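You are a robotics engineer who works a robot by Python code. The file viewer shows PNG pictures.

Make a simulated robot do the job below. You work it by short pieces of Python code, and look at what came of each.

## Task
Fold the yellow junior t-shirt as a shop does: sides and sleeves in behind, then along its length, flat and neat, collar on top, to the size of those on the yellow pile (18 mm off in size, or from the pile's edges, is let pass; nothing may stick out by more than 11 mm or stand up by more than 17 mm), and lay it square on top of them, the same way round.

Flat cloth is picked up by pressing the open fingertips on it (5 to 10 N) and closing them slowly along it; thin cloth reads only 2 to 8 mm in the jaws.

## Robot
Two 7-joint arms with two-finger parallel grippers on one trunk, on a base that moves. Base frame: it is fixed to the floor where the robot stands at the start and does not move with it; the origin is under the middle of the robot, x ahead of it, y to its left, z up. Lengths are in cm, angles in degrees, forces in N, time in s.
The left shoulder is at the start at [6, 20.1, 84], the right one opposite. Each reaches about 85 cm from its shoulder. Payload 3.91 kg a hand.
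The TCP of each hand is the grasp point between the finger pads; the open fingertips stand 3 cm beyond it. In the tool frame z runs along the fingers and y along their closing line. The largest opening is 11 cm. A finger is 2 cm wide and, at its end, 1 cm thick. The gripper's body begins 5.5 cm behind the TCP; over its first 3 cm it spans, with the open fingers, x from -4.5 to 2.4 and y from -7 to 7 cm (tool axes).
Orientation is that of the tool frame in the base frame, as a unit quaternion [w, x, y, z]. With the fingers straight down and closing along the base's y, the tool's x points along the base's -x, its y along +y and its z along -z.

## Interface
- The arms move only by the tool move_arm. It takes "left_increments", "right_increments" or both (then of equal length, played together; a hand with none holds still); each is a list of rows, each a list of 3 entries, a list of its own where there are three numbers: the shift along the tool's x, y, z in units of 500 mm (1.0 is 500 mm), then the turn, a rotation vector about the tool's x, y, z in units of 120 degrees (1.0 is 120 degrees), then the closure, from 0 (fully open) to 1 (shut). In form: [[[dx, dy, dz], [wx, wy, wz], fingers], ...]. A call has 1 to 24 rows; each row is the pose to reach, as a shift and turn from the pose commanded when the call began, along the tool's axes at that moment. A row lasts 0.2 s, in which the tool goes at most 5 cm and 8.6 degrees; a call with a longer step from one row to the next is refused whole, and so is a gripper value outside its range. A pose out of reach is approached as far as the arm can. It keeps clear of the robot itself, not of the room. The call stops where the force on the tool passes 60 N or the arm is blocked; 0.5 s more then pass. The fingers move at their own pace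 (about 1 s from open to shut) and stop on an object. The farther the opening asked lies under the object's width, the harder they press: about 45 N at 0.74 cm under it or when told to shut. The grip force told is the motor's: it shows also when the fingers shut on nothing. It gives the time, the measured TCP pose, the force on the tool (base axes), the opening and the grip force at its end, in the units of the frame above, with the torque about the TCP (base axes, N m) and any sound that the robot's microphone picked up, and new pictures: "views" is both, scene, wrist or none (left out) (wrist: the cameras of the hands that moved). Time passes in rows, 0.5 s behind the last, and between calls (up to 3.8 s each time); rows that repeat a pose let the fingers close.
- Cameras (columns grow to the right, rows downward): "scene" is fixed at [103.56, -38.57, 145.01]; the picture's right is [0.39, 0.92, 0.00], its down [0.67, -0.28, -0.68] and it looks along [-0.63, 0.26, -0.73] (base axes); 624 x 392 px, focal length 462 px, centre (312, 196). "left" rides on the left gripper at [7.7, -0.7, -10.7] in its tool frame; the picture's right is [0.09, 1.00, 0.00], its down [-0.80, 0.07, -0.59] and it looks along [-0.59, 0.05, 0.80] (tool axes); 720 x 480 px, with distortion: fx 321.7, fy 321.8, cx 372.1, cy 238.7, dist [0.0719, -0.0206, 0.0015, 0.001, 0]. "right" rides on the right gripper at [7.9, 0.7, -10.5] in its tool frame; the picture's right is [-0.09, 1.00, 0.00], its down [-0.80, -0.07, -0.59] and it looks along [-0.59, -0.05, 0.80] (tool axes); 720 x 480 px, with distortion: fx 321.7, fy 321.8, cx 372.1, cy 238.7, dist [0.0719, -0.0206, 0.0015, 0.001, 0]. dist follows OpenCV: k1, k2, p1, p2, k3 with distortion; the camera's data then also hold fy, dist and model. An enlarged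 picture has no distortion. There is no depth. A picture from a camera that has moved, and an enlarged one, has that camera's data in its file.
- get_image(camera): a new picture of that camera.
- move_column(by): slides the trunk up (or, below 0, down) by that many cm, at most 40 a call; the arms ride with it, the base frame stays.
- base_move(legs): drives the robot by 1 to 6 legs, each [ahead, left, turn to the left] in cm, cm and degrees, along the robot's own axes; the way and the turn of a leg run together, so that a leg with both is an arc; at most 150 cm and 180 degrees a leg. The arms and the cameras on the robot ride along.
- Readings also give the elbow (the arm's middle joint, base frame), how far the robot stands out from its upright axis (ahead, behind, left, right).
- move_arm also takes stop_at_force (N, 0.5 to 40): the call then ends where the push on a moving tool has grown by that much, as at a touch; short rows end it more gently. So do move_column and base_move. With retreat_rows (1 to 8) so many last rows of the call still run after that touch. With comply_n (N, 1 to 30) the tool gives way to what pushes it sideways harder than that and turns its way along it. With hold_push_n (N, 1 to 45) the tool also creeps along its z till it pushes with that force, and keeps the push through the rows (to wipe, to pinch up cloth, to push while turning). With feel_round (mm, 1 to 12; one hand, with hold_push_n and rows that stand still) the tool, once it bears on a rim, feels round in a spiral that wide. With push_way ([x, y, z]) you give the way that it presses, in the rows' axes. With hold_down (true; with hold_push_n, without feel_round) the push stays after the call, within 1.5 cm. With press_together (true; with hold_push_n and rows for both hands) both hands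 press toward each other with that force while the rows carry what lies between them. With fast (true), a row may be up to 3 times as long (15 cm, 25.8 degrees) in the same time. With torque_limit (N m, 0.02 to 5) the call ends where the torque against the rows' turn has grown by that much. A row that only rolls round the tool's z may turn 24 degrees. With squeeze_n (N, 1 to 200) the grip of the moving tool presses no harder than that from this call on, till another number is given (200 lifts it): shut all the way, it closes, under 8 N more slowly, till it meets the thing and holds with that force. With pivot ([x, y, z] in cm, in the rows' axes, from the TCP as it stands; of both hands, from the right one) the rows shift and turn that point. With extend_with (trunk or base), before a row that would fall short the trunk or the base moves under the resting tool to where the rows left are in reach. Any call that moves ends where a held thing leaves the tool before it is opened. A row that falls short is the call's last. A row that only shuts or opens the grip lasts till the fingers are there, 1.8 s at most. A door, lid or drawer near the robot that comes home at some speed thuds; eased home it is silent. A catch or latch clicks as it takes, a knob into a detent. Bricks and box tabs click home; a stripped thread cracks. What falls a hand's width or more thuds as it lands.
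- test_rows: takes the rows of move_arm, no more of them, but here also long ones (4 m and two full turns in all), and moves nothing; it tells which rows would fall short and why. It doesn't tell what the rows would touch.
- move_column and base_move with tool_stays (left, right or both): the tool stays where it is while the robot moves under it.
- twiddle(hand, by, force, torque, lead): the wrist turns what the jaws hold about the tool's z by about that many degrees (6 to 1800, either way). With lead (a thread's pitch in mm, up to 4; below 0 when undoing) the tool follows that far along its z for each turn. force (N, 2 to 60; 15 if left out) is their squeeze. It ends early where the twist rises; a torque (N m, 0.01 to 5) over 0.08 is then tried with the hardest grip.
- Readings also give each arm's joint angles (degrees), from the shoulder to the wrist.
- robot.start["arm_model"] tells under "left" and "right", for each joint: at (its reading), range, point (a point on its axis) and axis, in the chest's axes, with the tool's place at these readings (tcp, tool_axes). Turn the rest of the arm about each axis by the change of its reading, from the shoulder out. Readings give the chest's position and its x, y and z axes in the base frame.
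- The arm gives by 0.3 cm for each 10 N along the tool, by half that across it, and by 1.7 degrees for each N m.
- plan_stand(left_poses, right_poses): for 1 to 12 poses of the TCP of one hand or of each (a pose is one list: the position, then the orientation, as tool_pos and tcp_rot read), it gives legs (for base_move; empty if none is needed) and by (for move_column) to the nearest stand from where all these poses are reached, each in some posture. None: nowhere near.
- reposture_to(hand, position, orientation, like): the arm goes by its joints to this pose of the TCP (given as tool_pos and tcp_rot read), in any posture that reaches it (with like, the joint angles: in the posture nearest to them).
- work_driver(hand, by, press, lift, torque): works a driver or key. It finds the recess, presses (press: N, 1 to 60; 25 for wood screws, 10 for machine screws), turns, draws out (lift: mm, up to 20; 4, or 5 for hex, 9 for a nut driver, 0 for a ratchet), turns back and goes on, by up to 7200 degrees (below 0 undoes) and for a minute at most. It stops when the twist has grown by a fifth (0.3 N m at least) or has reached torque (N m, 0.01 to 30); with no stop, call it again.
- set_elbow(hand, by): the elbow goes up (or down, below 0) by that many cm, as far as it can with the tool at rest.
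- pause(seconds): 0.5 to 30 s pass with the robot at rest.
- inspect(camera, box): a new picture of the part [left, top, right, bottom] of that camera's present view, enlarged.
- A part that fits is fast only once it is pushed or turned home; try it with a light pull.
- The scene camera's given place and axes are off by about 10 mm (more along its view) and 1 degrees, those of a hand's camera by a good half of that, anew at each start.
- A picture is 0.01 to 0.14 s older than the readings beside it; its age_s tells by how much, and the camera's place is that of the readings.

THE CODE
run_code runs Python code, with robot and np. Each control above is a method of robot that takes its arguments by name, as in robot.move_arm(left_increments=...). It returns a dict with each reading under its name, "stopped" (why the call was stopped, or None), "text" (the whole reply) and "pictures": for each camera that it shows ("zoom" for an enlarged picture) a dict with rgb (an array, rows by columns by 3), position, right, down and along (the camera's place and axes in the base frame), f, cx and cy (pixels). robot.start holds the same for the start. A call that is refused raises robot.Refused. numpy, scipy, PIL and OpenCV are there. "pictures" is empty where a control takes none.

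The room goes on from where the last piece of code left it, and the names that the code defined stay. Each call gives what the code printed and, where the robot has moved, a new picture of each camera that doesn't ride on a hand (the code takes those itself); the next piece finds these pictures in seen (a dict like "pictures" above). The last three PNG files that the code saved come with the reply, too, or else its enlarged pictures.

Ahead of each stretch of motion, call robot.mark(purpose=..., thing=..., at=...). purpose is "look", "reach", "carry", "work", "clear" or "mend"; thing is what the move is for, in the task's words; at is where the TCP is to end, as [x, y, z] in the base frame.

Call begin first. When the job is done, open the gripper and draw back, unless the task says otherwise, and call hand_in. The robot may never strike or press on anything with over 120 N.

Request:
begin()

```text
The code runs in /workdir/runs/start0.
time: 0.0
left_tool_pos: [44.1, 6.41, 106.34]
left_tcp_rot: [0.0, 0.0, 1.0, 0.0]
left_force: [0.0, 0.0, 0.0]
left_ft_torque: [0.0, 0.0, 0.0]
left_opening: 11.0
left_gripper_force: 0.2
left_joint angles: [-37.3, 28.8, -2.7, 50.2, -16.3, 111.9, 30.2]
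left_elbow: [18.9, 21.0, 115.3]
right_tool_pos: [34.23, -28.53, 102.49]
right_tcp_rot: [0.0, 0.0, 1.0, 0.0]
right_force: [0.0, 0.0, 0.0]
right_ft_torque: [0.0, 0.0, 0.0]
right_opening: 11.0
right_gripper_force: 0.2
right_joint angles: [-3.7, -3.5, 6.9, 82.8, -19.9, 103.7, 6.4]
right_elbow: [4.0, -31.8, 115.7]
trunk travel left (down, up): [-28.4, 30.6]
robot x, y, heading: [0.24, -0.03, 0.2]
stands out: [49.0, 29.0, 30.0, 38.0]
chest position: [0.11, -0.05, 84.02]
chest axes: [[1.0, 0.0, -0.0014], [0.0, 1.0, 0.0006], [0.0014, -0.0006, 1.0]]
at 0 s; pictures: scene
```

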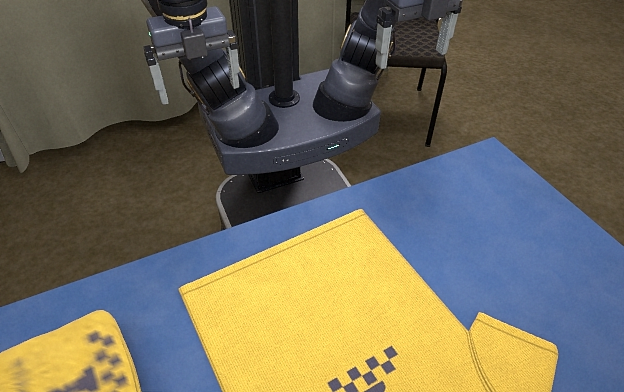

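```python
from PIL import Image
print(robot.start.keys())
for c in ['scene','left','right']:
    r=robot.get_image(camera=c)
    p=r['pictures'][c]
    print({k:v for k,v in p.items() if k!='rgb'})
    Image.fromarray(p['rgb']).save(f'{c}0.png')
    globals()[c+'0']=p
print(robot.start['arm_model'])
```

```text
dict_keys(['stopped', 'text', 'time', 'left_tool_pos', 'left_tcp_rot', 'left_force', 'left_ft_torque', 'left_opening', 'left_gripper_force', 'left_joint angles', 'left_elbow', 'right_tool_pos', 'right_tcp_rot', 'right_force', 'right_ft_torque', 'right_opening', 'right_gripper_force', 'right_joint angles', 'right_elbow', 'trunk travel left (down, up)', 'robot x, y, heading', 'stands out', 'chest position', 'chest axes', 'pictures', 'arm_model'])
{'position': array([103.56, -38.57, 145.01]), 'right': array([0.3867, 0.9222, 0.    ]), 'down': array([ 0.6735, -0.2824, -0.6831]), 'along': array([-0.63  ,  0.2642, -0.7303]), 'f': 462.3, 'cx': 312.0, 'cy': 196.0, 'age_s': 0.043}
{'position': array([ 36.32,   5.67, 116.99]), 'right': array([-8.730e-02,  9.962e-01, -7.000e-04]), 'down': array([0.801 , 0.0706, 0.5946]), 'along': array([ 0.5924,  0.0514, -0.8041]), 'f': 321.7, 'cx': 372.1, 'cy': 238.7, 'fy': 321.8, 'dist': array([ 0.0719, -0.0206,  0.0015,  0.001 ,  0.    ]), 'model': 'radial', 'age_s': 0.02}
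{'position': array([ 26.36, -27.84, 113.01]), 'right': array([ 8.860e-02,  9.961e-01, -3.000e-04]), 'down': array([ 0.8011, -0.071 ,  0.5944]), 'along': array([ 0.5921, -0.0529, -0.8041]), 'f': 321.7, 'cx': 372.1, 'cy': 238.7, 'fy': 321.8, 'dist': array([ 0.0719, -0.0206,  0.0015,  0.001 ,  0.    ]), 'model': 'radial', 'age_s': 0.045}
{'left': {'at': [-37.35, 28.77, -2.68, 50.22, -16.27, 111.92, 30.2], 'range': [[-129.0, 129.0], [-84.0, 118.0], [-147.0, 147.0], [2.0, 152.0], [-164.0, 164.0], [-115.0, 115.0], [-172.0, 172.0]], 'point': [[5.91, 14.66, -15.1], [5.89, 20.19, 0.02], [9.75, 20.46, 9.39], [18.78, 21.09, 31.25], [26.78, 16.44, 35.0], [43.77, 6.54, 42.96], [43.79, 6.54, 35.96]], 'axis': [[-0.0013, 0.3434, 0.9392], [0.607, 0.7466, -0.2722], [-0.3814, -0.0268, -0.924], [0.5738, 0.7769, -0.2593], [-0.8011, 0.4663, -0.3753], [0.503, 0.8643, 0.0004], [-0.0021, 0.0007, 1.0]], 'slides': [False, False, False, False, False, False, False], 'tcp': [43.81, 6.53, 22.46], 'tool_axes': [[-1.0, -0.0001, -0.0021], [-0.0001, 1.0, -0.0007], [0.0021, -0.0007, -1.0]]}, 'right': {'at': [-3.71, -3.48, 6.92, 82.77, -19.86, 103.66, 6.37], 'range': [[-129.0, 129.0], [-84.0, 118.0], [-147.0, 147.0], [2.0, 152.0], [-164.0, 164.0], [-115.0, 115.0], [-172.0, 172.0]], 'point': [[5.91, -14.58, -15.08], [5.89, -20.09, 0.04], [5.26, -23.6, 9.54], [3.8, -31.77, 31.69], [13.44, -30.69, 34.07], [33.92, -28.4, 39.12], [33.93, -28.41, 32.12]], 'axis': [[0.0013, 0.3424, -0.9396], [-0.0651, 0.9376, 0.3416], [-0.0618, -0.3454, 0.9364], [-0.1846, 0.926, 0.3294], [0.9653, 0.1078, 0.2379], [-0.1108, 0.9938, -0.0007], [0.0019, -0.0005, -1.0]], 'slides': [False, False, False, False, False, False, False], 'tcp': [33.95, -28.41, 18.62], 'tool_axes': [[-1.0, 0.0001, -0.0019], [0.0001, 1.0, -0.0005], [0.0019, -0.0005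, -1.0]]}}
at 0 s; pictures: scene0.png, left0.png, right0.png
```

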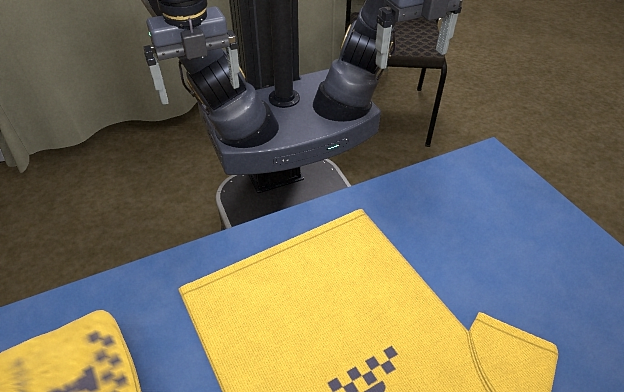

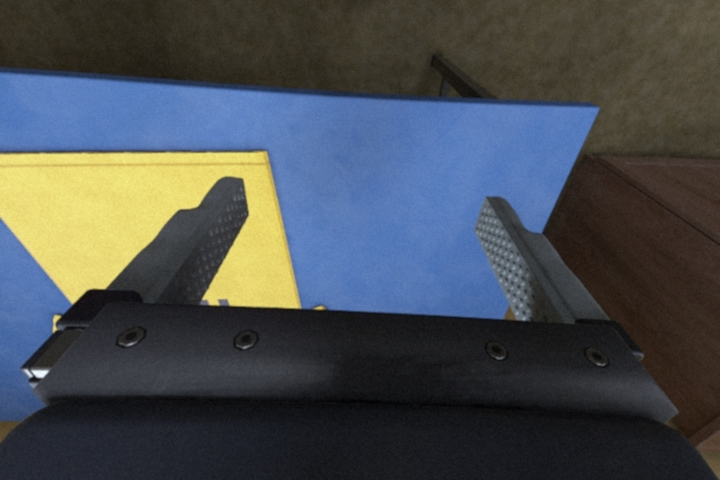

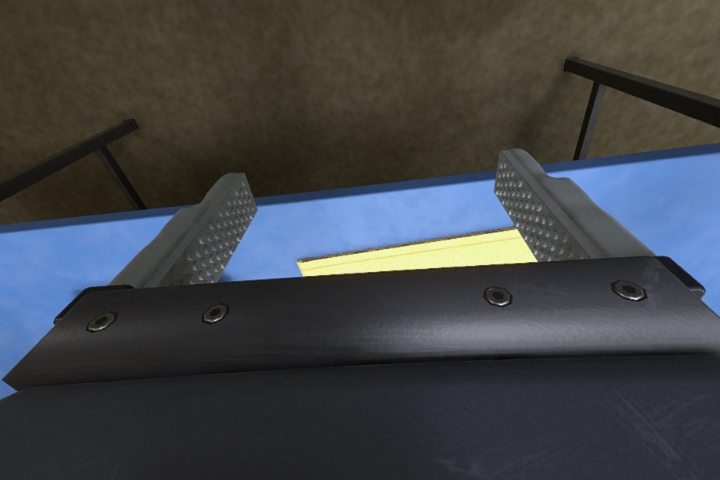

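```python
import cv2
from scipy.spatial.transform import Rotation as Rot
def ray(p,u,v):
    if 'dist' in p and p.get('dist') is not None:
        K=np.array([[p['f'],0,p['cx']],[0,p.get('fy',p['f']),p['cy']],[0,0,1]])
        x,y=cv2.undistortPoints(np.array([[[u,v]]],float),K,np.array(p['dist'],float))[0,0]
    else:
        x=(u-p['cx'])/p['f'];y=(v-p['cy'])/p['f']
    d=np.array(p['along'])+x*np.array(p['right'])+y*np.array(p['down'])
    return np.array(p['position'],float),d/np.linalg.norm(d)
def onz(p,u,v,z):
    o,d=ray(p,u,v);return o+d*(z-o[2])/d[2]
def tri(*obs):
    A=np.zeros((3,3));b=np.zeros(3);rs=[]
    for p,u,v in obs:
        o,d=ray(p,u,v);M=np.eye(3)-np.outer(d,d);A+=M;b+=M@o;rs.append((o,M))
    X=np.linalg.solve(A,b)
    return X,[round(float(np.linalg.norm(M@(X-o))),2) for o,M in rs]
def proj(p,X):
    X=np.atleast_2d(X)-np.array(p['position'])
    c=np.stack([X@p['right'],X@p['down'],X@p['along']],1)
    x=c[:,0]/c[:,2];y=c[:,1]/c[:,2]
    if p.get('dist') is not None:
        k1,k2,p1,p2,k3=p['dist'];r2=x*x+y*y;f=1+k1*r2+k2*r2*r2+k3*r2**3
        x,y=x*f+2*p1*x*y+p2*(r2+2*x*x),y*f+p1*(r2+2*y*y)+2*p2*x*y
    return np.stack([p['f']*x+p['cx'],p.get('fy',p['f'])*y+p['cy']],1)
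np.set_printoptions(precision=2,suppress=True)
print('hem left',tri((scene0,362,209),(left0,267,151)))
print('hem right',tri((scene0,179,289),(right0,297,262)))
print('table corner',tri((scene0,495,138),(left0,598,107)))
r=robot.inspect(camera='scene',box=[0,260,210,392]);Image.fromarray(r['pictures']['zoom']['rgb']).save('z1.png')
r=robot.inspect(camera='scene',box=[300,200,610,392]);Image.fromarray(r['pictures']['zoom']['rgb']).save('z2.png')
print({k:v for k,v in r['pictures']['zoom'].items() if k!='rgb'}, r['pictures']['zoom']['rgb'].shape)
```

```text
hem left (array([52.63, -6.37, 77.73]), [0.29, 0.29])
hem right (array([ 56.23, -42.39,  76.85]), [0.76, 0.76])
table corner (array([44.44, 31.87, 77.24]), [0.41, 0.41])
{'position': array([103.56, -38.57, 145.01]), 'right': array([0.39, 0.92, 0.  ]), 'down': array([ 0.67, -0.28, -0.68]), 'along': array([-0.63,  0.26, -0.73]), 'f': 930.7, 'cx': 24.2, 'cy': -2.5, 'age_s': 0.043} (392, 624, 3)
at 0 s; pictures: z1.png, z2.png
```

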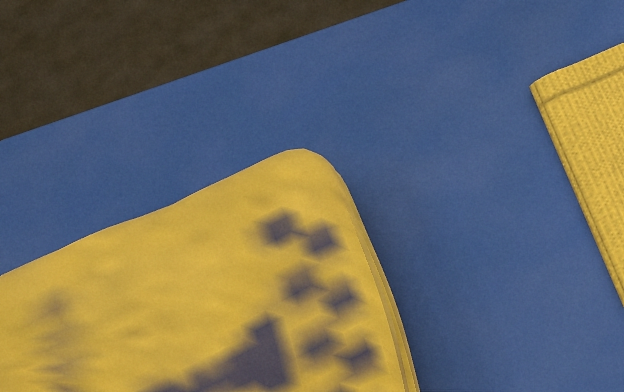

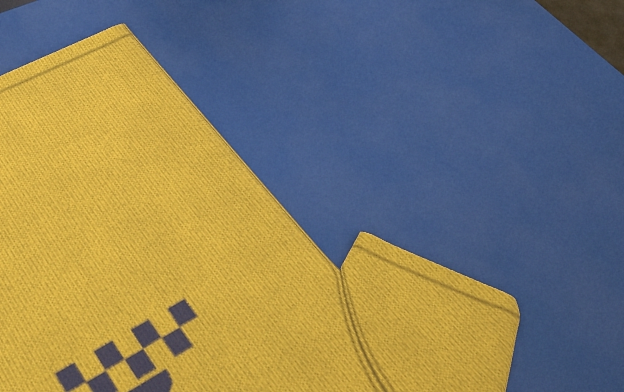

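```python
def topview(p,z,xr=(30,120),yr=(-100,40),s=7,grid=10):
    # image: up = +x, left = +y
    xs=np.arange(xr[1],xr[0],-1/s);ys=np.arange(yr[1],yr[0],-1/s)
    X,Y=np.meshgrid(xs,ys,indexing='ij')
    P=np.stack([X.ravel(),Y.ravel(),np.full(X.size,z)],1)
    uv=proj(p,P)
    c=(P-p['position']);dep=c@p['along']
    rr=np.hypot(c@p['right'],c@p['down'])/np.maximum(dep,1e-6)
    uv[(dep<=0)|(rr>1.6)]=-10
    uv=uv.astype(np.float32).reshape(X.shape+(2,))
    im=cv2.remap(p['rgb'],uv[...,0],uv[...,1],cv2.INTER_CUBIC)
    if grid:
        im=im.copy()
        for x in np.arange(np.ceil(xr[0]/grid)*grid,xr[1],grid):
            r=int(round((xr[1]-x)*s));ov=im.copy();cv2.line(ov,(0,r),(im.shape[1],r),(255,255,255),1);im=cv2.addWeighted(ov,.35,im,.65,0);cv2.putText(im,'%g'%x,(2,r-2),0,.4,(255,60,60),1)
        for y in np.arange(np.ceil(yr[0]/grid)*grid,yr[1],grid):
            c=int(round((yr[1]-y)*s));ov=im.copy();cv2.line(ov,(c,0),(c,im.shape[0]),(255,255,255),1);im=cv2.addWeighted(ov,.35,im,.65,0);cv2.putText(im,'%g'%y,(c+2,12),0,.4,(255,60,60),1)
    return im
def sv(im,n): Image.fromarray(im).save(n)
sv(topview(scene0,77),'t1.png');sv(topview(left0,77,xr=(30,130)),'t2.png');sv(topview(right0,77),'t3.png')
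```

```text
at 0 s; pictures: t1.png, t2.png, t3.png
```

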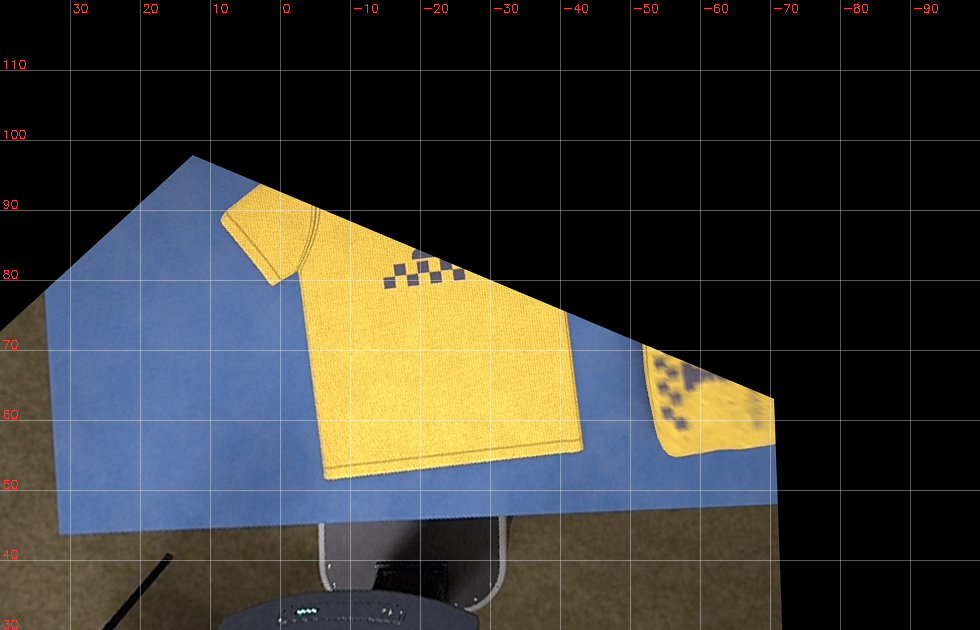

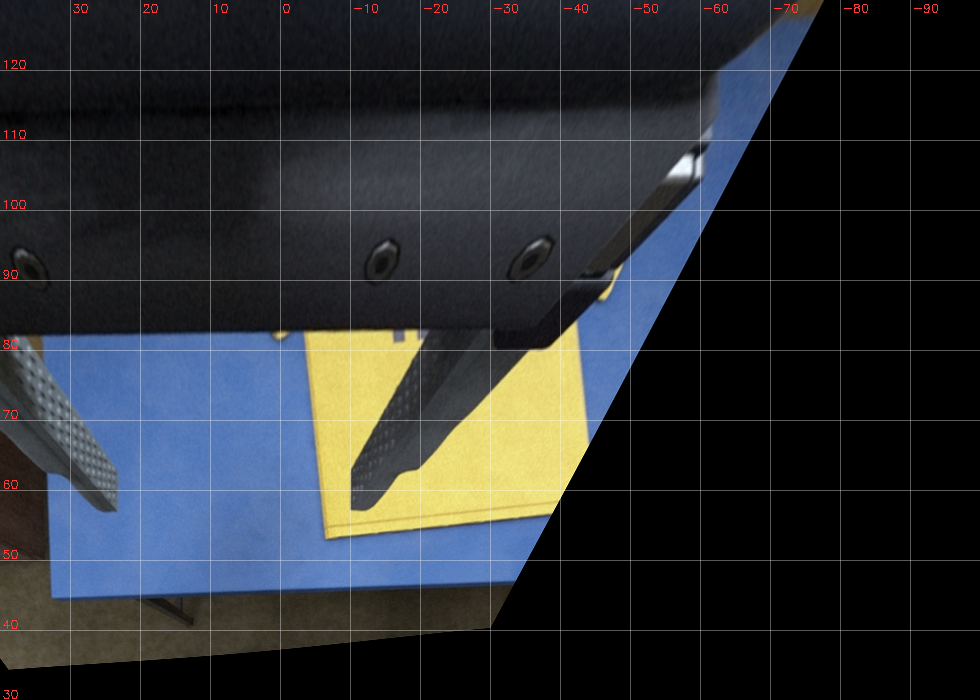

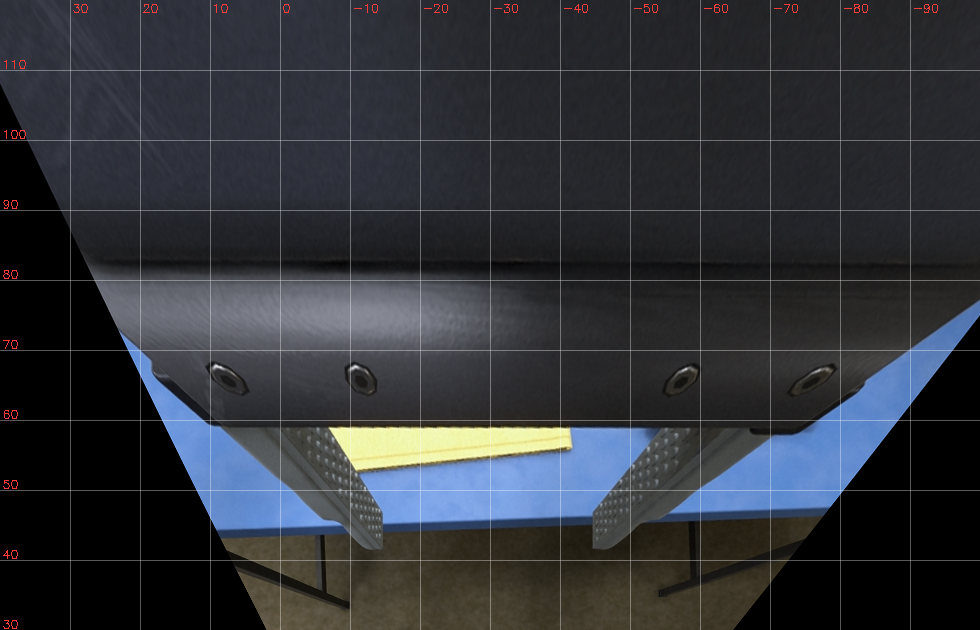

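```python
for n,(p,u,v) in dict(L_foot_end=(left0,436,58),L_foot_on=(left0,495,98),R_footA_end=(right0,568,66),R_footA_on=(right0,719,115),R_postA=(right0,600,84),R_footB_end=(right0,134,125),R_footB_on=(right0,0,195),R_postB=(right0,101,148)).items():
    print(n,[onz(p,u,v,z) for z in (0,3)])
print(tri((left0,436,58),(right0,568,66)))
r=robot.inspect(camera='scene',box=[150,20,450,230]);sv(r['pictures']['zoom']['rgb'],'z1.png')
for z in (60,65,68,70): print(z,onz(scene0,310,150,z),onz(scene0,222,152,z),onz(scene0,378,112,z))
for z in (10,20,30): print(z,onz(scene0,218,190,z),onz(scene0,340,170,z),onz(scene0,225,228,z))
sv(topview(right0,0,xr=(0,90),yr=(-140,80),s=4),'t1.png')
sv(topview(scene0,68,xr=(-30,50),yr=(-50,50),s=8),'t2.png')
```

```text
L_foot_end [array([50.22, 26.97,  0.  ]), array([49.86, 26.42,  3.  ])]
L_foot_on [array([60.2 , 49.15,  0.  ]), array([59.58, 48.03,  3.  ])]
R_footA_end [array([49.56, 29.93,  0.  ]), array([48.94, 28.4 ,  3.  ])]
R_footA_on [array([69.47, 81.48,  0.  ]), array([68.33, 78.58,  3.  ])]
R_postA [array([55.78, 41.06,  0.  ]), array([55.  , 39.23,  3.  ])]
R_footB_end [array([  54.89, -111.05,    0.  ]), array([  54.14, -108.84,    3.  ])]
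R_footB_on [array([  76.4 , -173.68,    0.  ]), array([  75.07, -169.81,    3.  ])]
R_postB [array([  61.71, -126.38,    0.  ]), array([  60.77, -123.76,    3.  ])]
(array([48.59, 25.68,  8.03]), [0.69, 0.69])
60 [13.88 -1.57 60.  ] [  5.25 -24.32  60.  ] [ 5.79 24.14 60.  ]
65 [19.16 -3.74 65.  ] [ 11.03 -25.16  65.  ] [11.54 20.45 65.  ]
68 [22.32 -5.05 68.  ] [ 14.5  -25.66  68.  ] [14.99 18.24 68.  ]
70 [24.43 -5.92 70.  ] [ 16.81 -25.99  70.  ] [17.29 16.76 70.  ]
10 [-30.69 -23.53  10.  ] [-22.2   26.98  10.  ] [-10.37 -26.22  10.  ]
20 [-20.75 -24.65  20.  ] [-12.88  22.13  20.  ] [ -1.93 -27.14  20.  ]
30 [-10.8  -25.76  30.  ] [-3.57 17.27 30.  ] [  6.51 -28.05  30.  ]
at 0 s; pictures: z1.png, t1.png, t2.png
```

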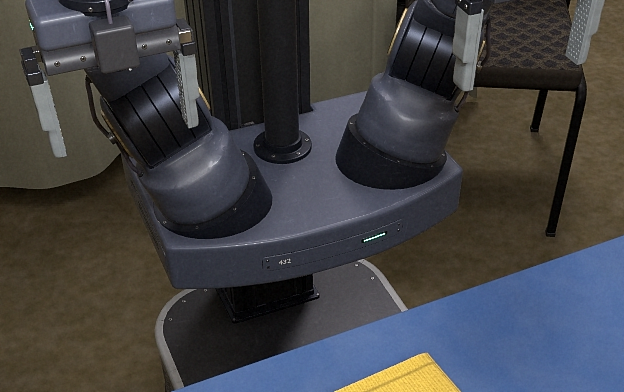

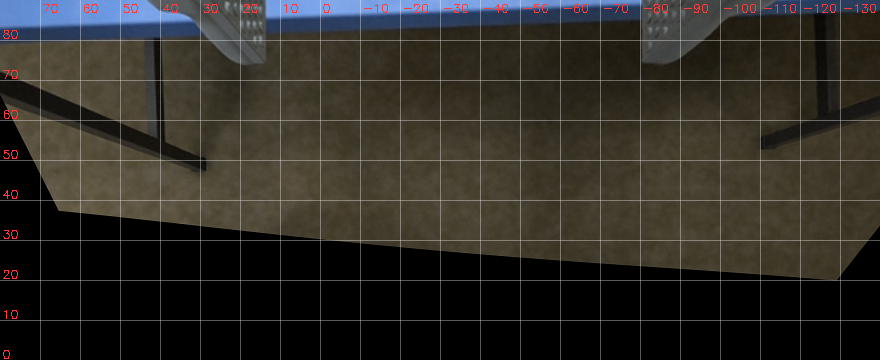

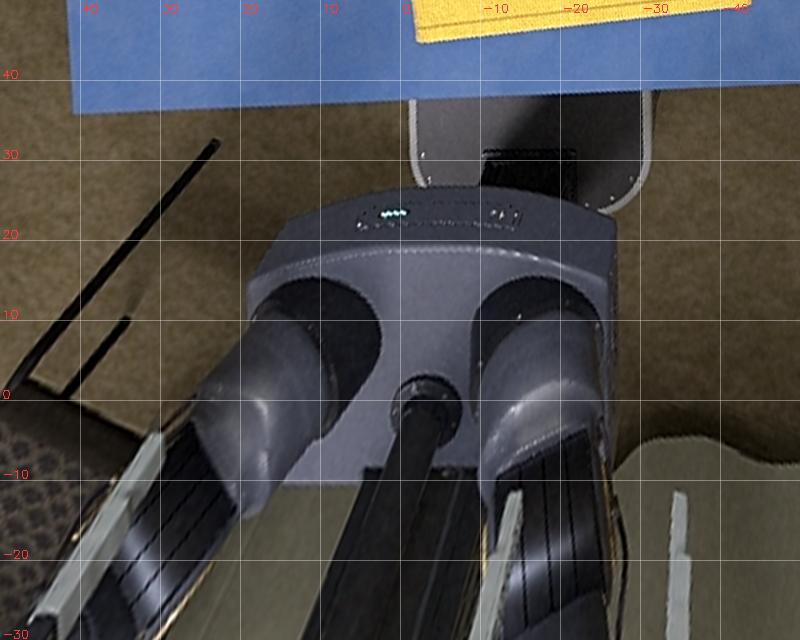

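```python
robot.mark(purpose='reach',thing='yellow junior t-shirt',at=[66,-18,126])
r=robot.move_column(by=20);print(r['text'])
r=robot.base_move(legs=[[22,-24,0]]);print(r['text'])
def snap(c,n=None):
    p=robot.get_image(camera=c)['pictures'][c]
    if n: sv(p['rgb'],n)
    return p
L1=snap('left','l.png');R1=snap('right','r.png')
```

```text
time: 2.9
left_tool_pos: [44.14, 6.38, 126.32]
left_tcp_rot: [-0.001, 0.0, 1.0, 0.0]
left_force: [0.0, -0.1, -0.1]
left_ft_torque: [0.02, 0.0, 0.0]
left_opening: 11.0
left_gripper_force: 0.1
left_joint angles: [-37.3, 28.8, -2.7, 50.3, -16.3, 111.8, 30.2]
left_elbow: [18.9, 21.0, 135.3]
right_tool_pos: [34.23, -28.57, 122.38]
right_tcp_rot: [-0.001, 0.0, 1.0, 0.001]
right_force: [0.1, -0.2, -0.1]
right_ft_torque: [0.02, 0.02, 0.0]
right_opening: 11.0
right_gripper_force: 0.2
right_joint angles: [-3.3, -3.6, 7.1, 83.1, -19.8, 103.4, 6.3]
right_elbow: [3.9, -31.8, 135.7]
trunk travel left (down, up): [-48.4, 10.6]
robot x, y, heading: [0.24, -0.03, 0.2]
stands out: [49.0, 29.0, 30.0, 38.0]
chest position: [0.15, -0.06, 104.06]
chest axes: [[1.0, 0.0, -0.0014], [0.0, 1.0, 0.0006], [0.0014, -0.0006, 1.0]]
time: 5.5
left_tool_pos: [65.72, -18.75, 126.3]
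left_tcp_rot: [-0.001, 0.001, 1.0, 0.001]
left_force: [0.0, 0.0, 0.0]
left_ft_torque: [-0.01, 0.0, 0.01]
left_opening: 11.0
left_gripper_force: 0.1
left_joint angles: [-37.3, 28.9, -2.7, 50.2, -16.3, 111.9, 30.2]
left_elbow: [40.5, -4.1, 135.3]
right_tool_pos: [55.79, -53.64, 122.46]
right_tcp_rot: [-0.001, 0.001, 1.0, 0.001]
right_force: [-0.1, 0.0, 0.1]
right_ft_torque: [-0.01, -0.02, 0.0]
right_opening: 11.0
right_gripper_force: 0.1
right_joint angles: [-3.4, -3.4, 7.2, 82.8, -19.8, 103.6, 6.3]
right_elbow: [25.5, -56.9, 135.7]
trunk travel left (down, up): [-48.5, 10.5]
robot x, y, heading: [21.65, -25.06, -0.3]
stands out: [49.0, 29.0, 30.0, 38.0]
chest position: [21.69, -25.1, 104.06]
chest axes: [[1.0, -0.0015, -0.0016], [0.0015, 1.0, 0.0007], [0.0016, -0.0007, 1.0]]
at 5 s; pictures: scene, l.png, r.png
```

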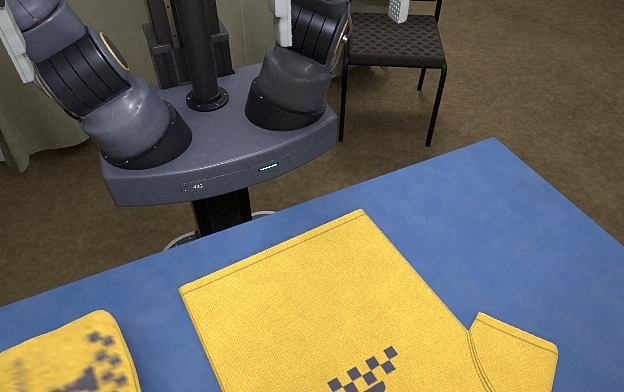

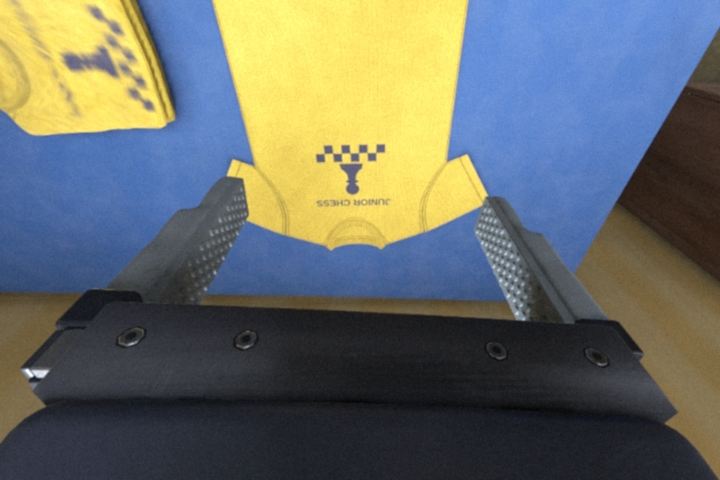

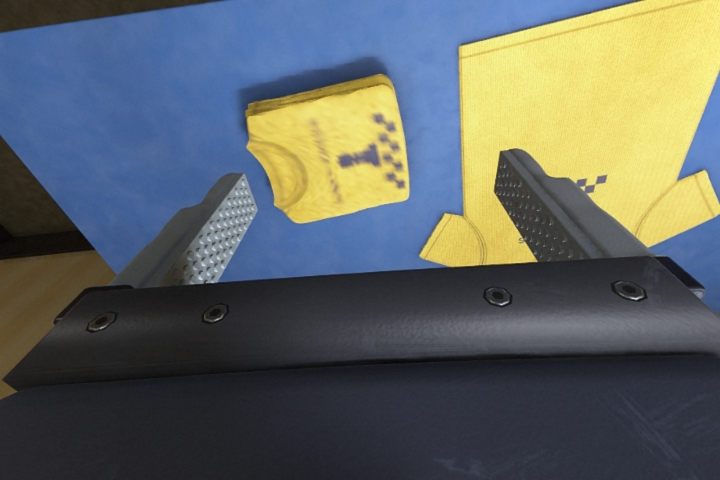

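```python
def zoom(c,box,n=None):
    p=robot.inspect(camera=c,box=list(map(int,box)))['pictures']['zoom']
    if n: sv(p['rgb'],n)
    return p
ZL1=zoom('left',[210,110,510,290],'z1.png')
ZR1=zoom('right',[220,60,440,240],'z2.png')
sv(topview(L1,77,xr=(45,125),yr=(-90,25),s=9),'t1.png')
```

```text
at 5 s; pictures: z1.png, z2.png, t1.png
```

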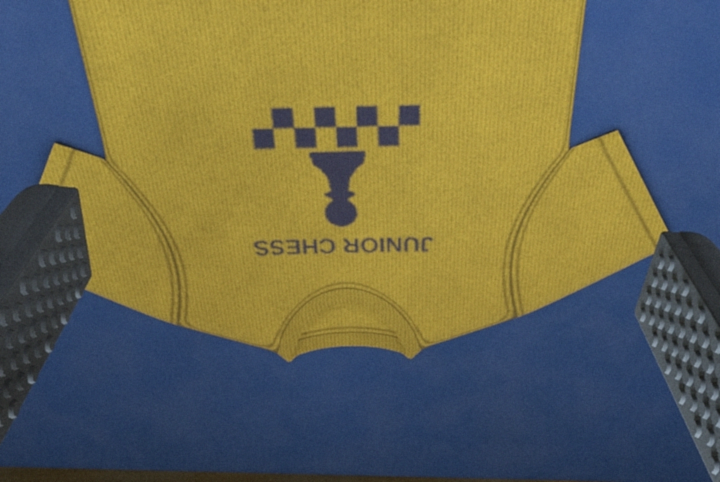

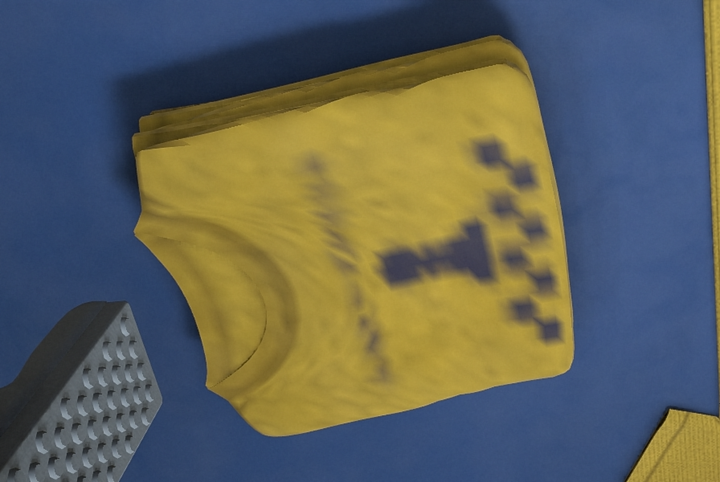

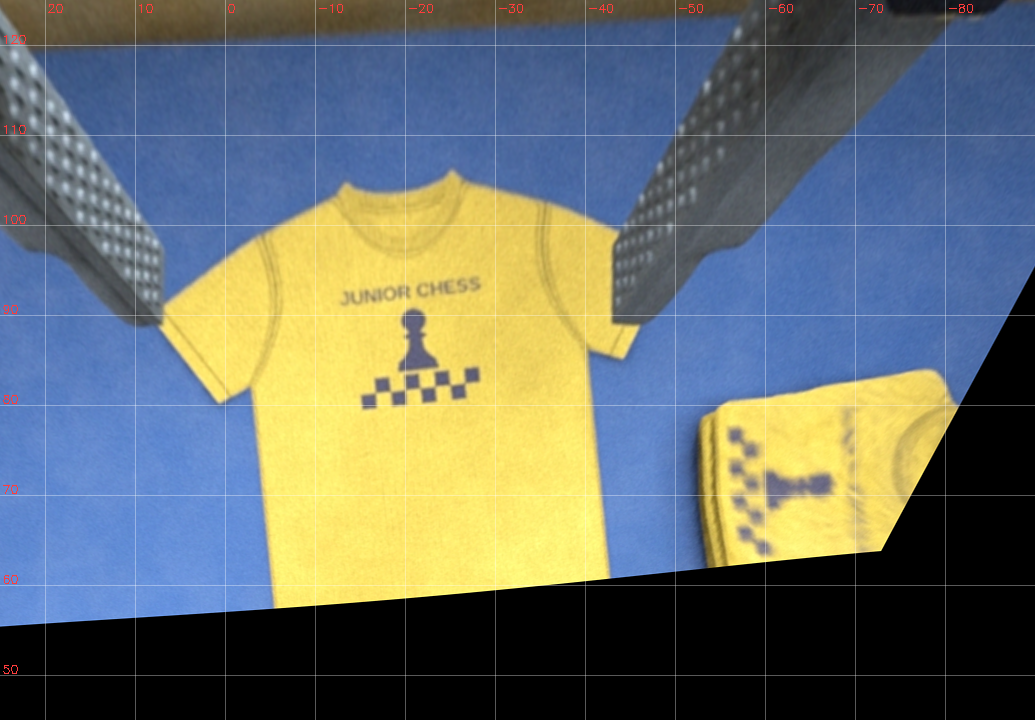

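```python
ZL2=zoom('left',[0,0,210,140],'z1.png')
ZS2=zoom('scene',[0,280,176,392],'z2.png')
ZR2=zoom('right',[410,0,720,280],'z3.png')
for p in (ZL1,ZR1,ZL2,ZS2,ZR2): print({k:v for k,v in p.items() if k!='rgb'},p['rgb'].shape)
```

```text
{'position': array([ 57.96, -19.48, 136.98]), 'right': array([-0.09,  1.  ,  0.  ]), 'down': array([0.8 , 0.07, 0.59]), 'along': array([ 0.59,  0.05, -0.81]), 'f': 783.4, 'cx': 388.8, 'cy': 333.9, 'age_s': 0.037} (482, 720, 3)
{'position': array([ 47.93, -52.94, 133.01]), 'right': array([0.09, 1.  , 0.  ]), 'down': array([ 0.8 , -0.07,  0.59]), 'along': array([ 0.59, -0.05, -0.81]), 'f': 877.4, 'cx': 472.4, 'cy': 478.6, 'age_s': 0.028} (482, 720, 3)
{'position': array([ 57.96, -19.48, 136.98]), 'right': array([-0.09,  1.  ,  0.  ]), 'down': array([0.8 , 0.07, 0.59]), 'along': array([ 0.59,  0.05, -0.81]), 'f': 1141.9, 'cx': 1254.3, 'cy': 816.1, 'age_s': 0.037} (482, 720, 3)
{'position': array([103.56, -38.57, 145.01]), 'right': array([0.39, 0.92, 0.  ]), 'down': array([ 0.67, -0.28, -0.68]), 'along': array([-0.63,  0.26, -0.73]), 'f': 1618.2, 'cx': 1092.0, 'cy': -294.0, 'age_s': 0.059} (392, 624, 3)
{'position': array([ 47.93, -52.94, 133.01]), 'right': array([0.09, 1.  , 0.  ]), 'down': array([ 0.8 , -0.07,  0.59]), 'along': array([ 0.59, -0.05, -0.81]), 'f': 568.1, 'cx': 95.8, 'cy': 409.3, 'age_s': 0.028} (482, 720, 3)
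at 5 s; pictures: z1.png, z2.png, z3.png
```

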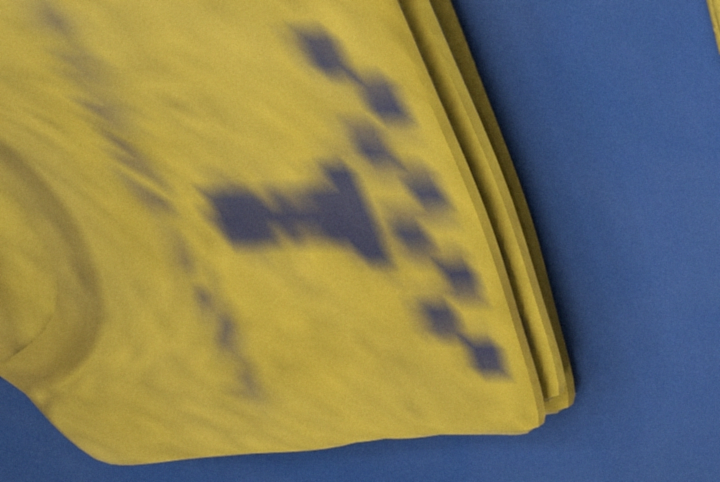

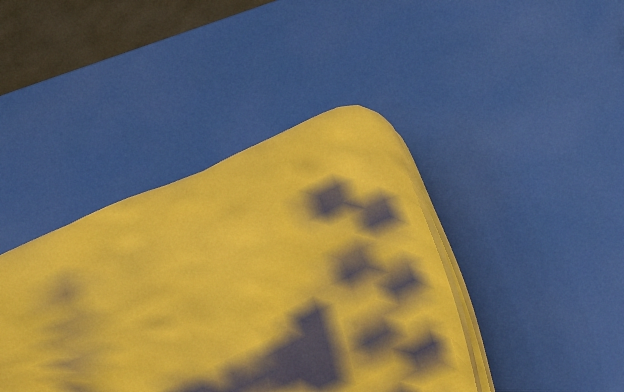

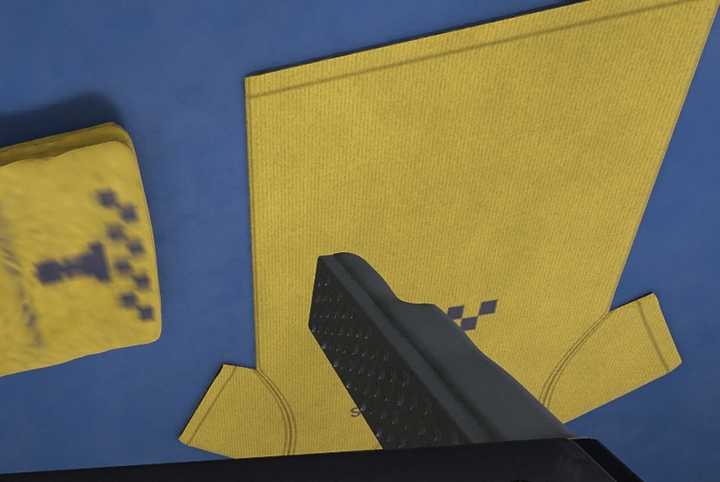

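```python
from scipy.optimize import least_squares
CAL={c:np.zeros(6) for c in ('scene','left','right')}
def cor(p,cam,d=None):
    d=CAL[cam] if d is None else d
    M=np.stack([p['right'],p['down'],p['along']],1).astype(float)
    U,_,Vt=np.linalg.svd(M);M=U@Vt
    M2=M@Rot.from_rotvec(np.radians(d[3:])).as_matrix()
    q=dict(p);q['position']=np.array(p['position'])+M@d[:3];q['right'],q['down'],q['along']=M2.T
    return q
def cent(p,u,v,r):
    g=p['rgb'][...,0].astype(float)
    for _ in range(4):
        u0,v0=int(round(u)),int(round(v))
        w=g[v0-r:v0+r+1,u0-r:u0+r+1];yy,xx=np.mgrid[-r:r+1,-r:r+1]
        m=np.clip((w.min()+0.4*(np.percentile(w,95)-w.min()))-w,0,None)*(xx**2+yy**2<=r*r)
        u,v=u0+(m*xx).sum()/m.sum(),v0+(m*yy).sum()/m.sum()
    return u,v
OBS=[] # name, cam, pic, u, v, sigma(px)
def add(n,cam,p,u,v,s=1.): OBS.append((n,cam,p,u,v,s))
for n,u,v in [('s_hemL',362,209),('s_hemR',179,289),('s_ulL',479,312),('s_apL',469.5,332),('t_cornerNL',495,138)]: add(n,'scene',scene0,u,v,1)
for n,u,v in [('s_hemL',267,151),('t_cornerNL',598,107)]: add(n,'left',left0,u,v,1.2)
add('s_hemR','right',right0,297,262,1.5)
for n,u,v in [('s_ulL',617,130),('s_apL',570,149),('s_ulR',55,143),('s_apR',104,159),('s_colR',290,361),('s_colL',411,359),('s_shR',180,325),('s_shL',515,317)]: add(n,'left',ZL1,u,v,2)
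for n,u,v in [('s_hemR',246,76),('s_ulL',654,292),('s_apL',611,311),('s_tipL',682,363),('s_ulR',222,364),('s_apR',256,369),('s_tipR',179,438)]: add(n,'right',ZR2,u,v,1.5)
add('s_tipL','scene',scene0,558,348,2)
for i,(u,v) in enumerate([(320,50),(385,99),(372,143),(423,189),(411,236),(456,275),(439,319),(485,357)]): add('p_c%d'%i,'left',ZL2,*cent(ZL2,u,v,22),3)
for i,(u,v) in enumerate([(489,152),(523,174),(503,205),(532,227),(514,258),(541,280),(522,309),(549,328)]): add('p_c%d'%i,'right',ZR1,*cent(ZR1,u,v,15),2)
for i,(u,v) in enumerate([(329,200),(378,212),(353,266),(401,279),(376,335),(424,349)]): add('p_c%d'%i,'scene',ZS2,*cent(ZS2,u,v,22),3)
# shirt checkers
for i,(u,v) in enumerate([(409,115),(388,136),(366,116),(346,137),(324,117),(304,138),(283,118),(263,139)]): add('s_c%d'%i,'left',ZL1,*cent(ZL1,u,v,12),1)
for i,(u,v) in enumerate([(390,352),(388,368),(372,362),(None,None),(354,373),(None,None),(335,385)]):
    if u: add('s_c%d'%i,'scene',scene0,*cent(scene0,u,v,6),.7)
for i,(u,v) in enumerate([(488,307),(469,323)]): add('s_c%d'%i,'right',ZR2,*cent(ZR2,u,v,8),1)
ZPRI=[77.3,3.0]
def BA(verbose=True,extra=None):
    names=sorted({o[0] for o in OBS});idx={n:i for i,n in enumerate(names)}
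    X0=[]
    for n in names:
        ob=[(cor(o[2],o[1]),o[3],o[4]) for o in OBS if o[0]==n]
        X0.append(onz(*ob[0],77.3 if n[0] in 'st' else 82))
    cams=['scene','left','right']
    x0=np.r_[np.concatenate([CAL[c] for c in cams]),77.3,np.ravel(X0)]
    def res(x,det=False):
        r=[];P=x[19:].reshape(-1,3);cache={}
        for n,cam,p,u,v,s in OBS:
            k=cams.index(cam)
            if id(p) not in cache: cache[id(p)]=cor(p,cam,x[6*k:6*k+6])
            r.extend((proj(cache[id(p)],P[idx[n]])[0]-[u,v])/s)
        if det: return np.array(r).reshape(-1,2)
        r.extend(x[0:6]/[.6,.6,1.,.6,.6,.6]);r.extend(x[6:12]/[.35,.35,.35,.4,.4,.4]);r.extend(x[12:18]/[.35,.35,.35,.4,.4,.4])
        r.append((x[18]-ZPRI[0])/ZPRI[1])
        for n in names:
            if n[0]=='s': r.append((P[idx[n],2]-x[18])/.08)
            elif n[0]=='t': r.append((P[idx[n],2]-x[18]+.3)/.15)
            else: r.append((P[idx[n],2]-82)/20)
        return np.array(r)
    s=least_squares(res,x0,loss='soft_l1',f_scale=2)
    for k,c in enumerate(cams): CAL[c]=s.x[6*k:6*k+6]
    P={n:s.x[19+3*idx[n]:22+3*idx[n]] for n in names}
    if verbose:
        print(CAL,'z',s.x[18],'cost',s.cost)
        rr=res(s.x,True)
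        for o,r in zip(OBS,rr):
            if np.abs(r).max()>2: print('  big',o[0],o[1],r)
    return P,s.x[18]
P,zs=BA()
for n in P: print(n,P[n])
```

```text
{'scene': array([ 0.09, -0.04,  0.76,  0.82,  0.56,  0.4 ]), 'left': array([ 0.29, -0.17, -0.26,  0.32,  0.59,  0.37]), 'right': array([-0.28,  0.28,  0.3 , -0.44, -0.4 ,  0.01])} z 78.40185438195628 cost 10.27536391566569
p_c0 [ 62.85 -53.98  83.95]
p_c1 [ 64.27 -52.25  83.95]
p_c2 [ 66.03 -53.49  83.6 ]
p_c3 [ 67.4  -51.79  83.71]
p_c4 [ 69.13 -53.05  83.58]
p_c5 [ 70.48 -51.4   83.87]
p_c6 [ 72.28 -52.67  83.92]
p_c7 [ 73.7  -51.17  84.04]
s_apL [81.05 -1.97 78.37]
s_apR [ 84.83 -38.76  78.41]
s_c0 [ 79.24 -15.04  78.41]
s_c1 [ 81.03 -16.51  78.41]
s_c2 [ 79.57 -18.3   78.42]
s_c3 [ 81.39 -19.74  78.4 ]
s_c4 [ 79.92 -21.49  78.41]
s_c5 [ 81.71 -22.96  78.4 ]
s_c6 [ 80.28 -24.74  78.4 ]
s_c7 [ 82.05 -26.2   78.4 ]
s_colL [102.94 -12.41  78.4 ]
s_colR [104.06 -23.84  78.4 ]
s_hemL [51.86 -5.23 78.4 ]
s_hemR [ 55.61 -41.68  78.4 ]
s_shL [97.37 -3.42 78.4 ]
s_shR [100.64 -33.91  78.4 ]
s_tipL [88.49  8.79 78.39]
s_tipR [ 94.31 -47.51  78.4 ]
s_ulL [79.06  1.38 78.42]
s_ulR [ 83.83 -42.51  78.39]
t_cornerNL [43.94 32.8  78.05]
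at 5 s; pictures: none, as the robot has not moved
```

```python
a=topview(cor(ZR1,'right'),83.3,xr=(52,86),yr=(-82,-44),s=20,grid=2)
sv(a,'t1.png')
b=topview(cor(ZL2,'left'),83.3,xr=(52,86),yr=(-82,-44),s=20,grid=2)
sv(b,'t2.png')
c=topview(cor(ZL1,'left'),78.4,xr=(72,110),yr=(-50,12),s=16,grid=2)
sv(c,'t3.png')
```

```text
at 5 s; pictures: t1.png, t2.png, t3.png
```

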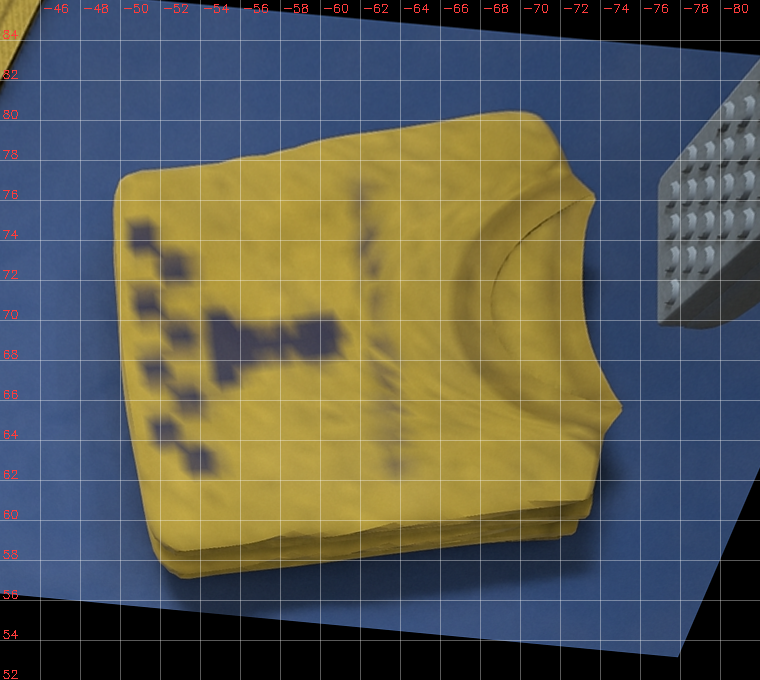

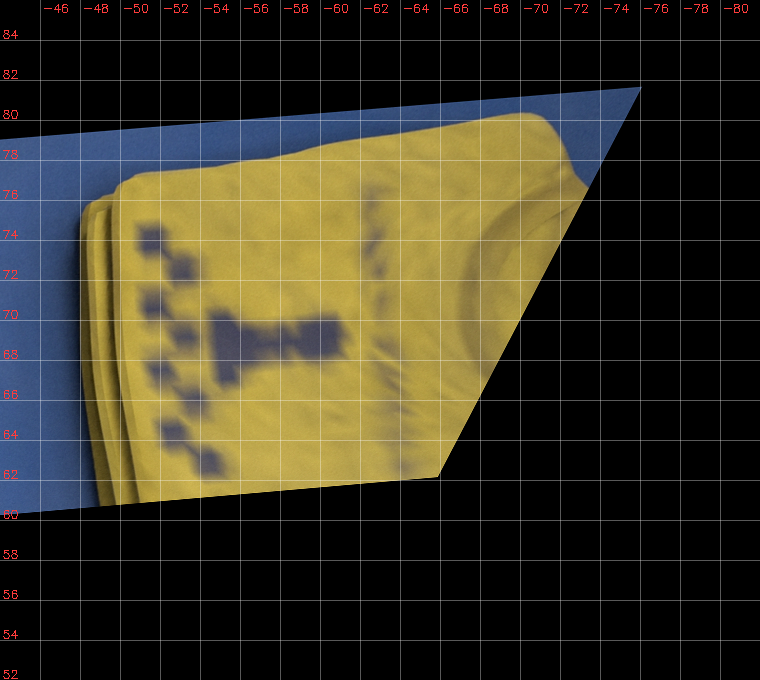

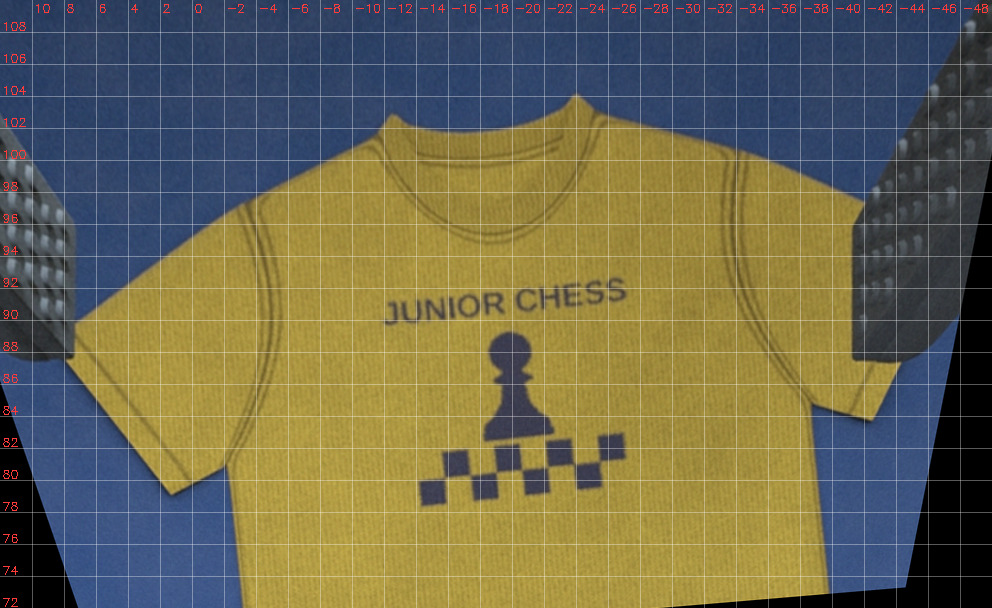

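```python
z=zoom('right',[440,10,560,90],'z1.png')
z=zoom('left',[300,190,420,270],'z2.png')
z=zoom('scene',[60,60,360,250],'z3.png');ZS3=z
```

```text
at 5 s; pictures: z1.png, z2.png, z3.png
```

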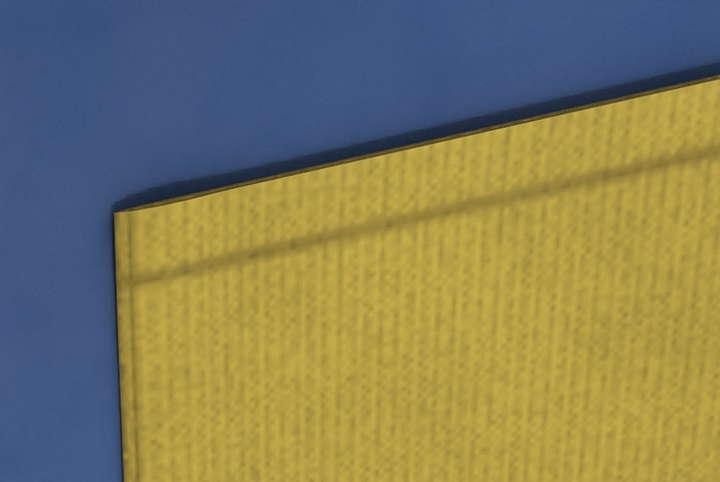

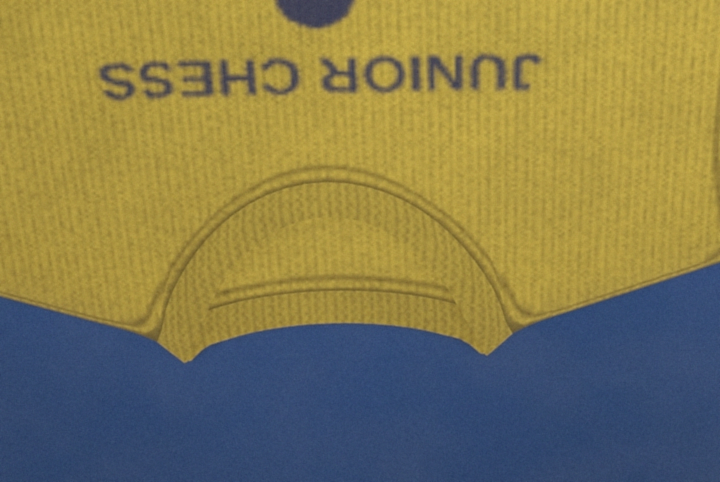

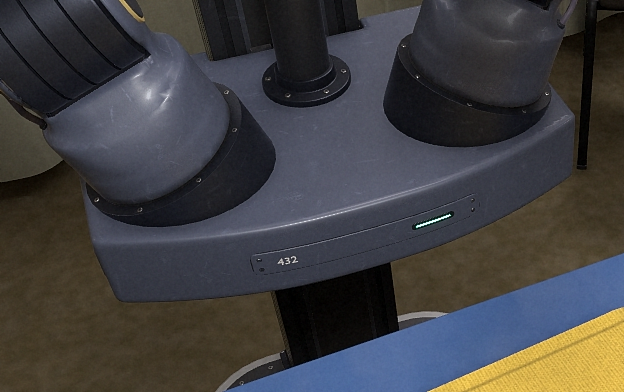

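```python
c=cor(ZS3,'scene')
for z in (78,80,82,84): print('top',z,onz(c,108,238,z)-[21.69,-25.1,0],onz(c,572,112,z)-[21.69,-25.1,0],onz(c,350,208,z)-[21.69,-25.1,0])
for z in (68,70,72,74): print('bot',z,onz(c,120,302,z)-[21.69,-25.1,0],onz(c,573,175,z)-[21.69,-25.1,0],onz(c,370,268,z)-[21.69,-25.1,0])
c=cor(scene0,'scene')
for u,v in [(495,138),(350,187),(225,229),(0,307)]: print('edge',onz(c,u,v,78))
AM=robot.start['arm_model']
def fk(h,q):
    m=AM[h];R=np.eye(3);t=np.zeros(3);pts=[]
    for i in range(7):
        a=np.array(m['axis'][i]);a=a/np.linalg.norm(a);p=np.array(m['point'][i])
        pts.append(R@p+t)
        Ri=Rot.from_rotvec(a*np.radians(q[i]-m['at'][i])).as_matrix()
        t=R@(p-Ri@p)+t;R=R@Ri
    return R@np.array(m['tcp'])+t,R@np.array(m['tool_axes']).T,np.array(pts)
def Rz(a): return Rot.from_euler('z',a,degrees=True).as_matrix()
def Rax(ax,a): ax=np.array(ax,float);return Rot.from_rotvec(ax/np.linalg.norm(ax)*np.radians(a)).as_matrix()
RD=np.diag([-1.,1,-1])
def ik(h,pos,R,stand,q0=None):
    # stand: x,y,heading,chest z
    B=Rz(stand[2]);o=np.array([stand[0],stand[1],stand[3]])
    p=B.T@(np.array(pos)-o);Rl=B.T@R
    lo,hi=np.array(AM[h]['range']).T
    q0=np.clip(np.array(AM[h]['at'] if q0 is None else q0,float),lo+1,hi-1)
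    def f(q):
        a,b,_=fk(h,q);return np.r_[a-p,20*Rot.from_matrix(b@Rl.T).as_rotvec(),0.002*(q-q0)]
    s=least_squares(f,q0,bounds=(lo,hi))
    a,b,pts=fk(h,s.x)
    return s.x,np.linalg.norm(s.fun[:6]),pts@B.T+o
O=(P['s_hemL']+P['s_hemR'])[:2]/2;ang=5.9
e=np.array([np.cos(np.radians(ang)),np.sin(np.radians(ang))]);n=np.array([-e[1],e[0]])
for k in P:
    if k[0]=='s': d=P[k][:2]-O;print(k,round(d@e,2),round(d@n,2))
```

```text
top 78 [  0.72 -23.64  78.  ] [-0.01 28.57 78.  ] [ 5.98  0.07 78.  ]
top 80 [  3.15 -23.32  80.  ] [ 2.44 27.31 80.  ] [ 8.25 -0.33 80.  ]
top 82 [  5.57 -23.01  82.  ] [ 4.89 26.06 82.  ] [10.52 -0.73 82.  ]
top 84 [  8.   -22.69  84.  ] [ 7.34 24.8  84.  ] [12.79 -1.13 84.  ]
bot 68 [ -0.43 -25.24  68.  ] [-0.35 29.31 68.  ] [ 5.32  1.27 68.  ]
bot 70 [  1.71 -24.92  70.  ] [ 1.79 28.2  70.  ] [ 7.31  0.89 70.  ]
bot 72 [  3.85 -24.6   72.  ] [ 3.93 27.09 72.  ] [ 9.3   0.51 72.  ]
bot 74 [  5.99 -24.29  74.  ] [ 6.07 25.97 74.  ] [11.29  0.14 74.  ]
edge [44.09 32.8  78.  ]
edge [45.16 -4.58 78.  ]
edge [ 45.85 -31.01  78.  ]
edge [ 47.34 -68.98  78.  ]
s_apL 29.38 18.56
s_apR 29.36 -18.42
s_c0 26.23 5.75
s_c1 27.87 4.11
s_c2 26.23 2.48
s_c3 27.89 0.85
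s_c4 26.24 -0.74
s_c5 27.87 -2.38
s_c6 26.27 -4.0
s_c7 27.88 -5.64
s_colL 50.08 5.93
s_colR 50.02 -5.56
s_hemL 0.01 18.32
s_hemR -0.01 -18.32
s_shL 45.46 15.44
s_shR 45.58 -15.22
s_tipL 37.89 28.5
s_tipR 37.88 -28.1
s_ulL 27.74 22.1
s_ulR 27.97 -22.05
at 5 s; pictures: none, as the robot has not moved
```

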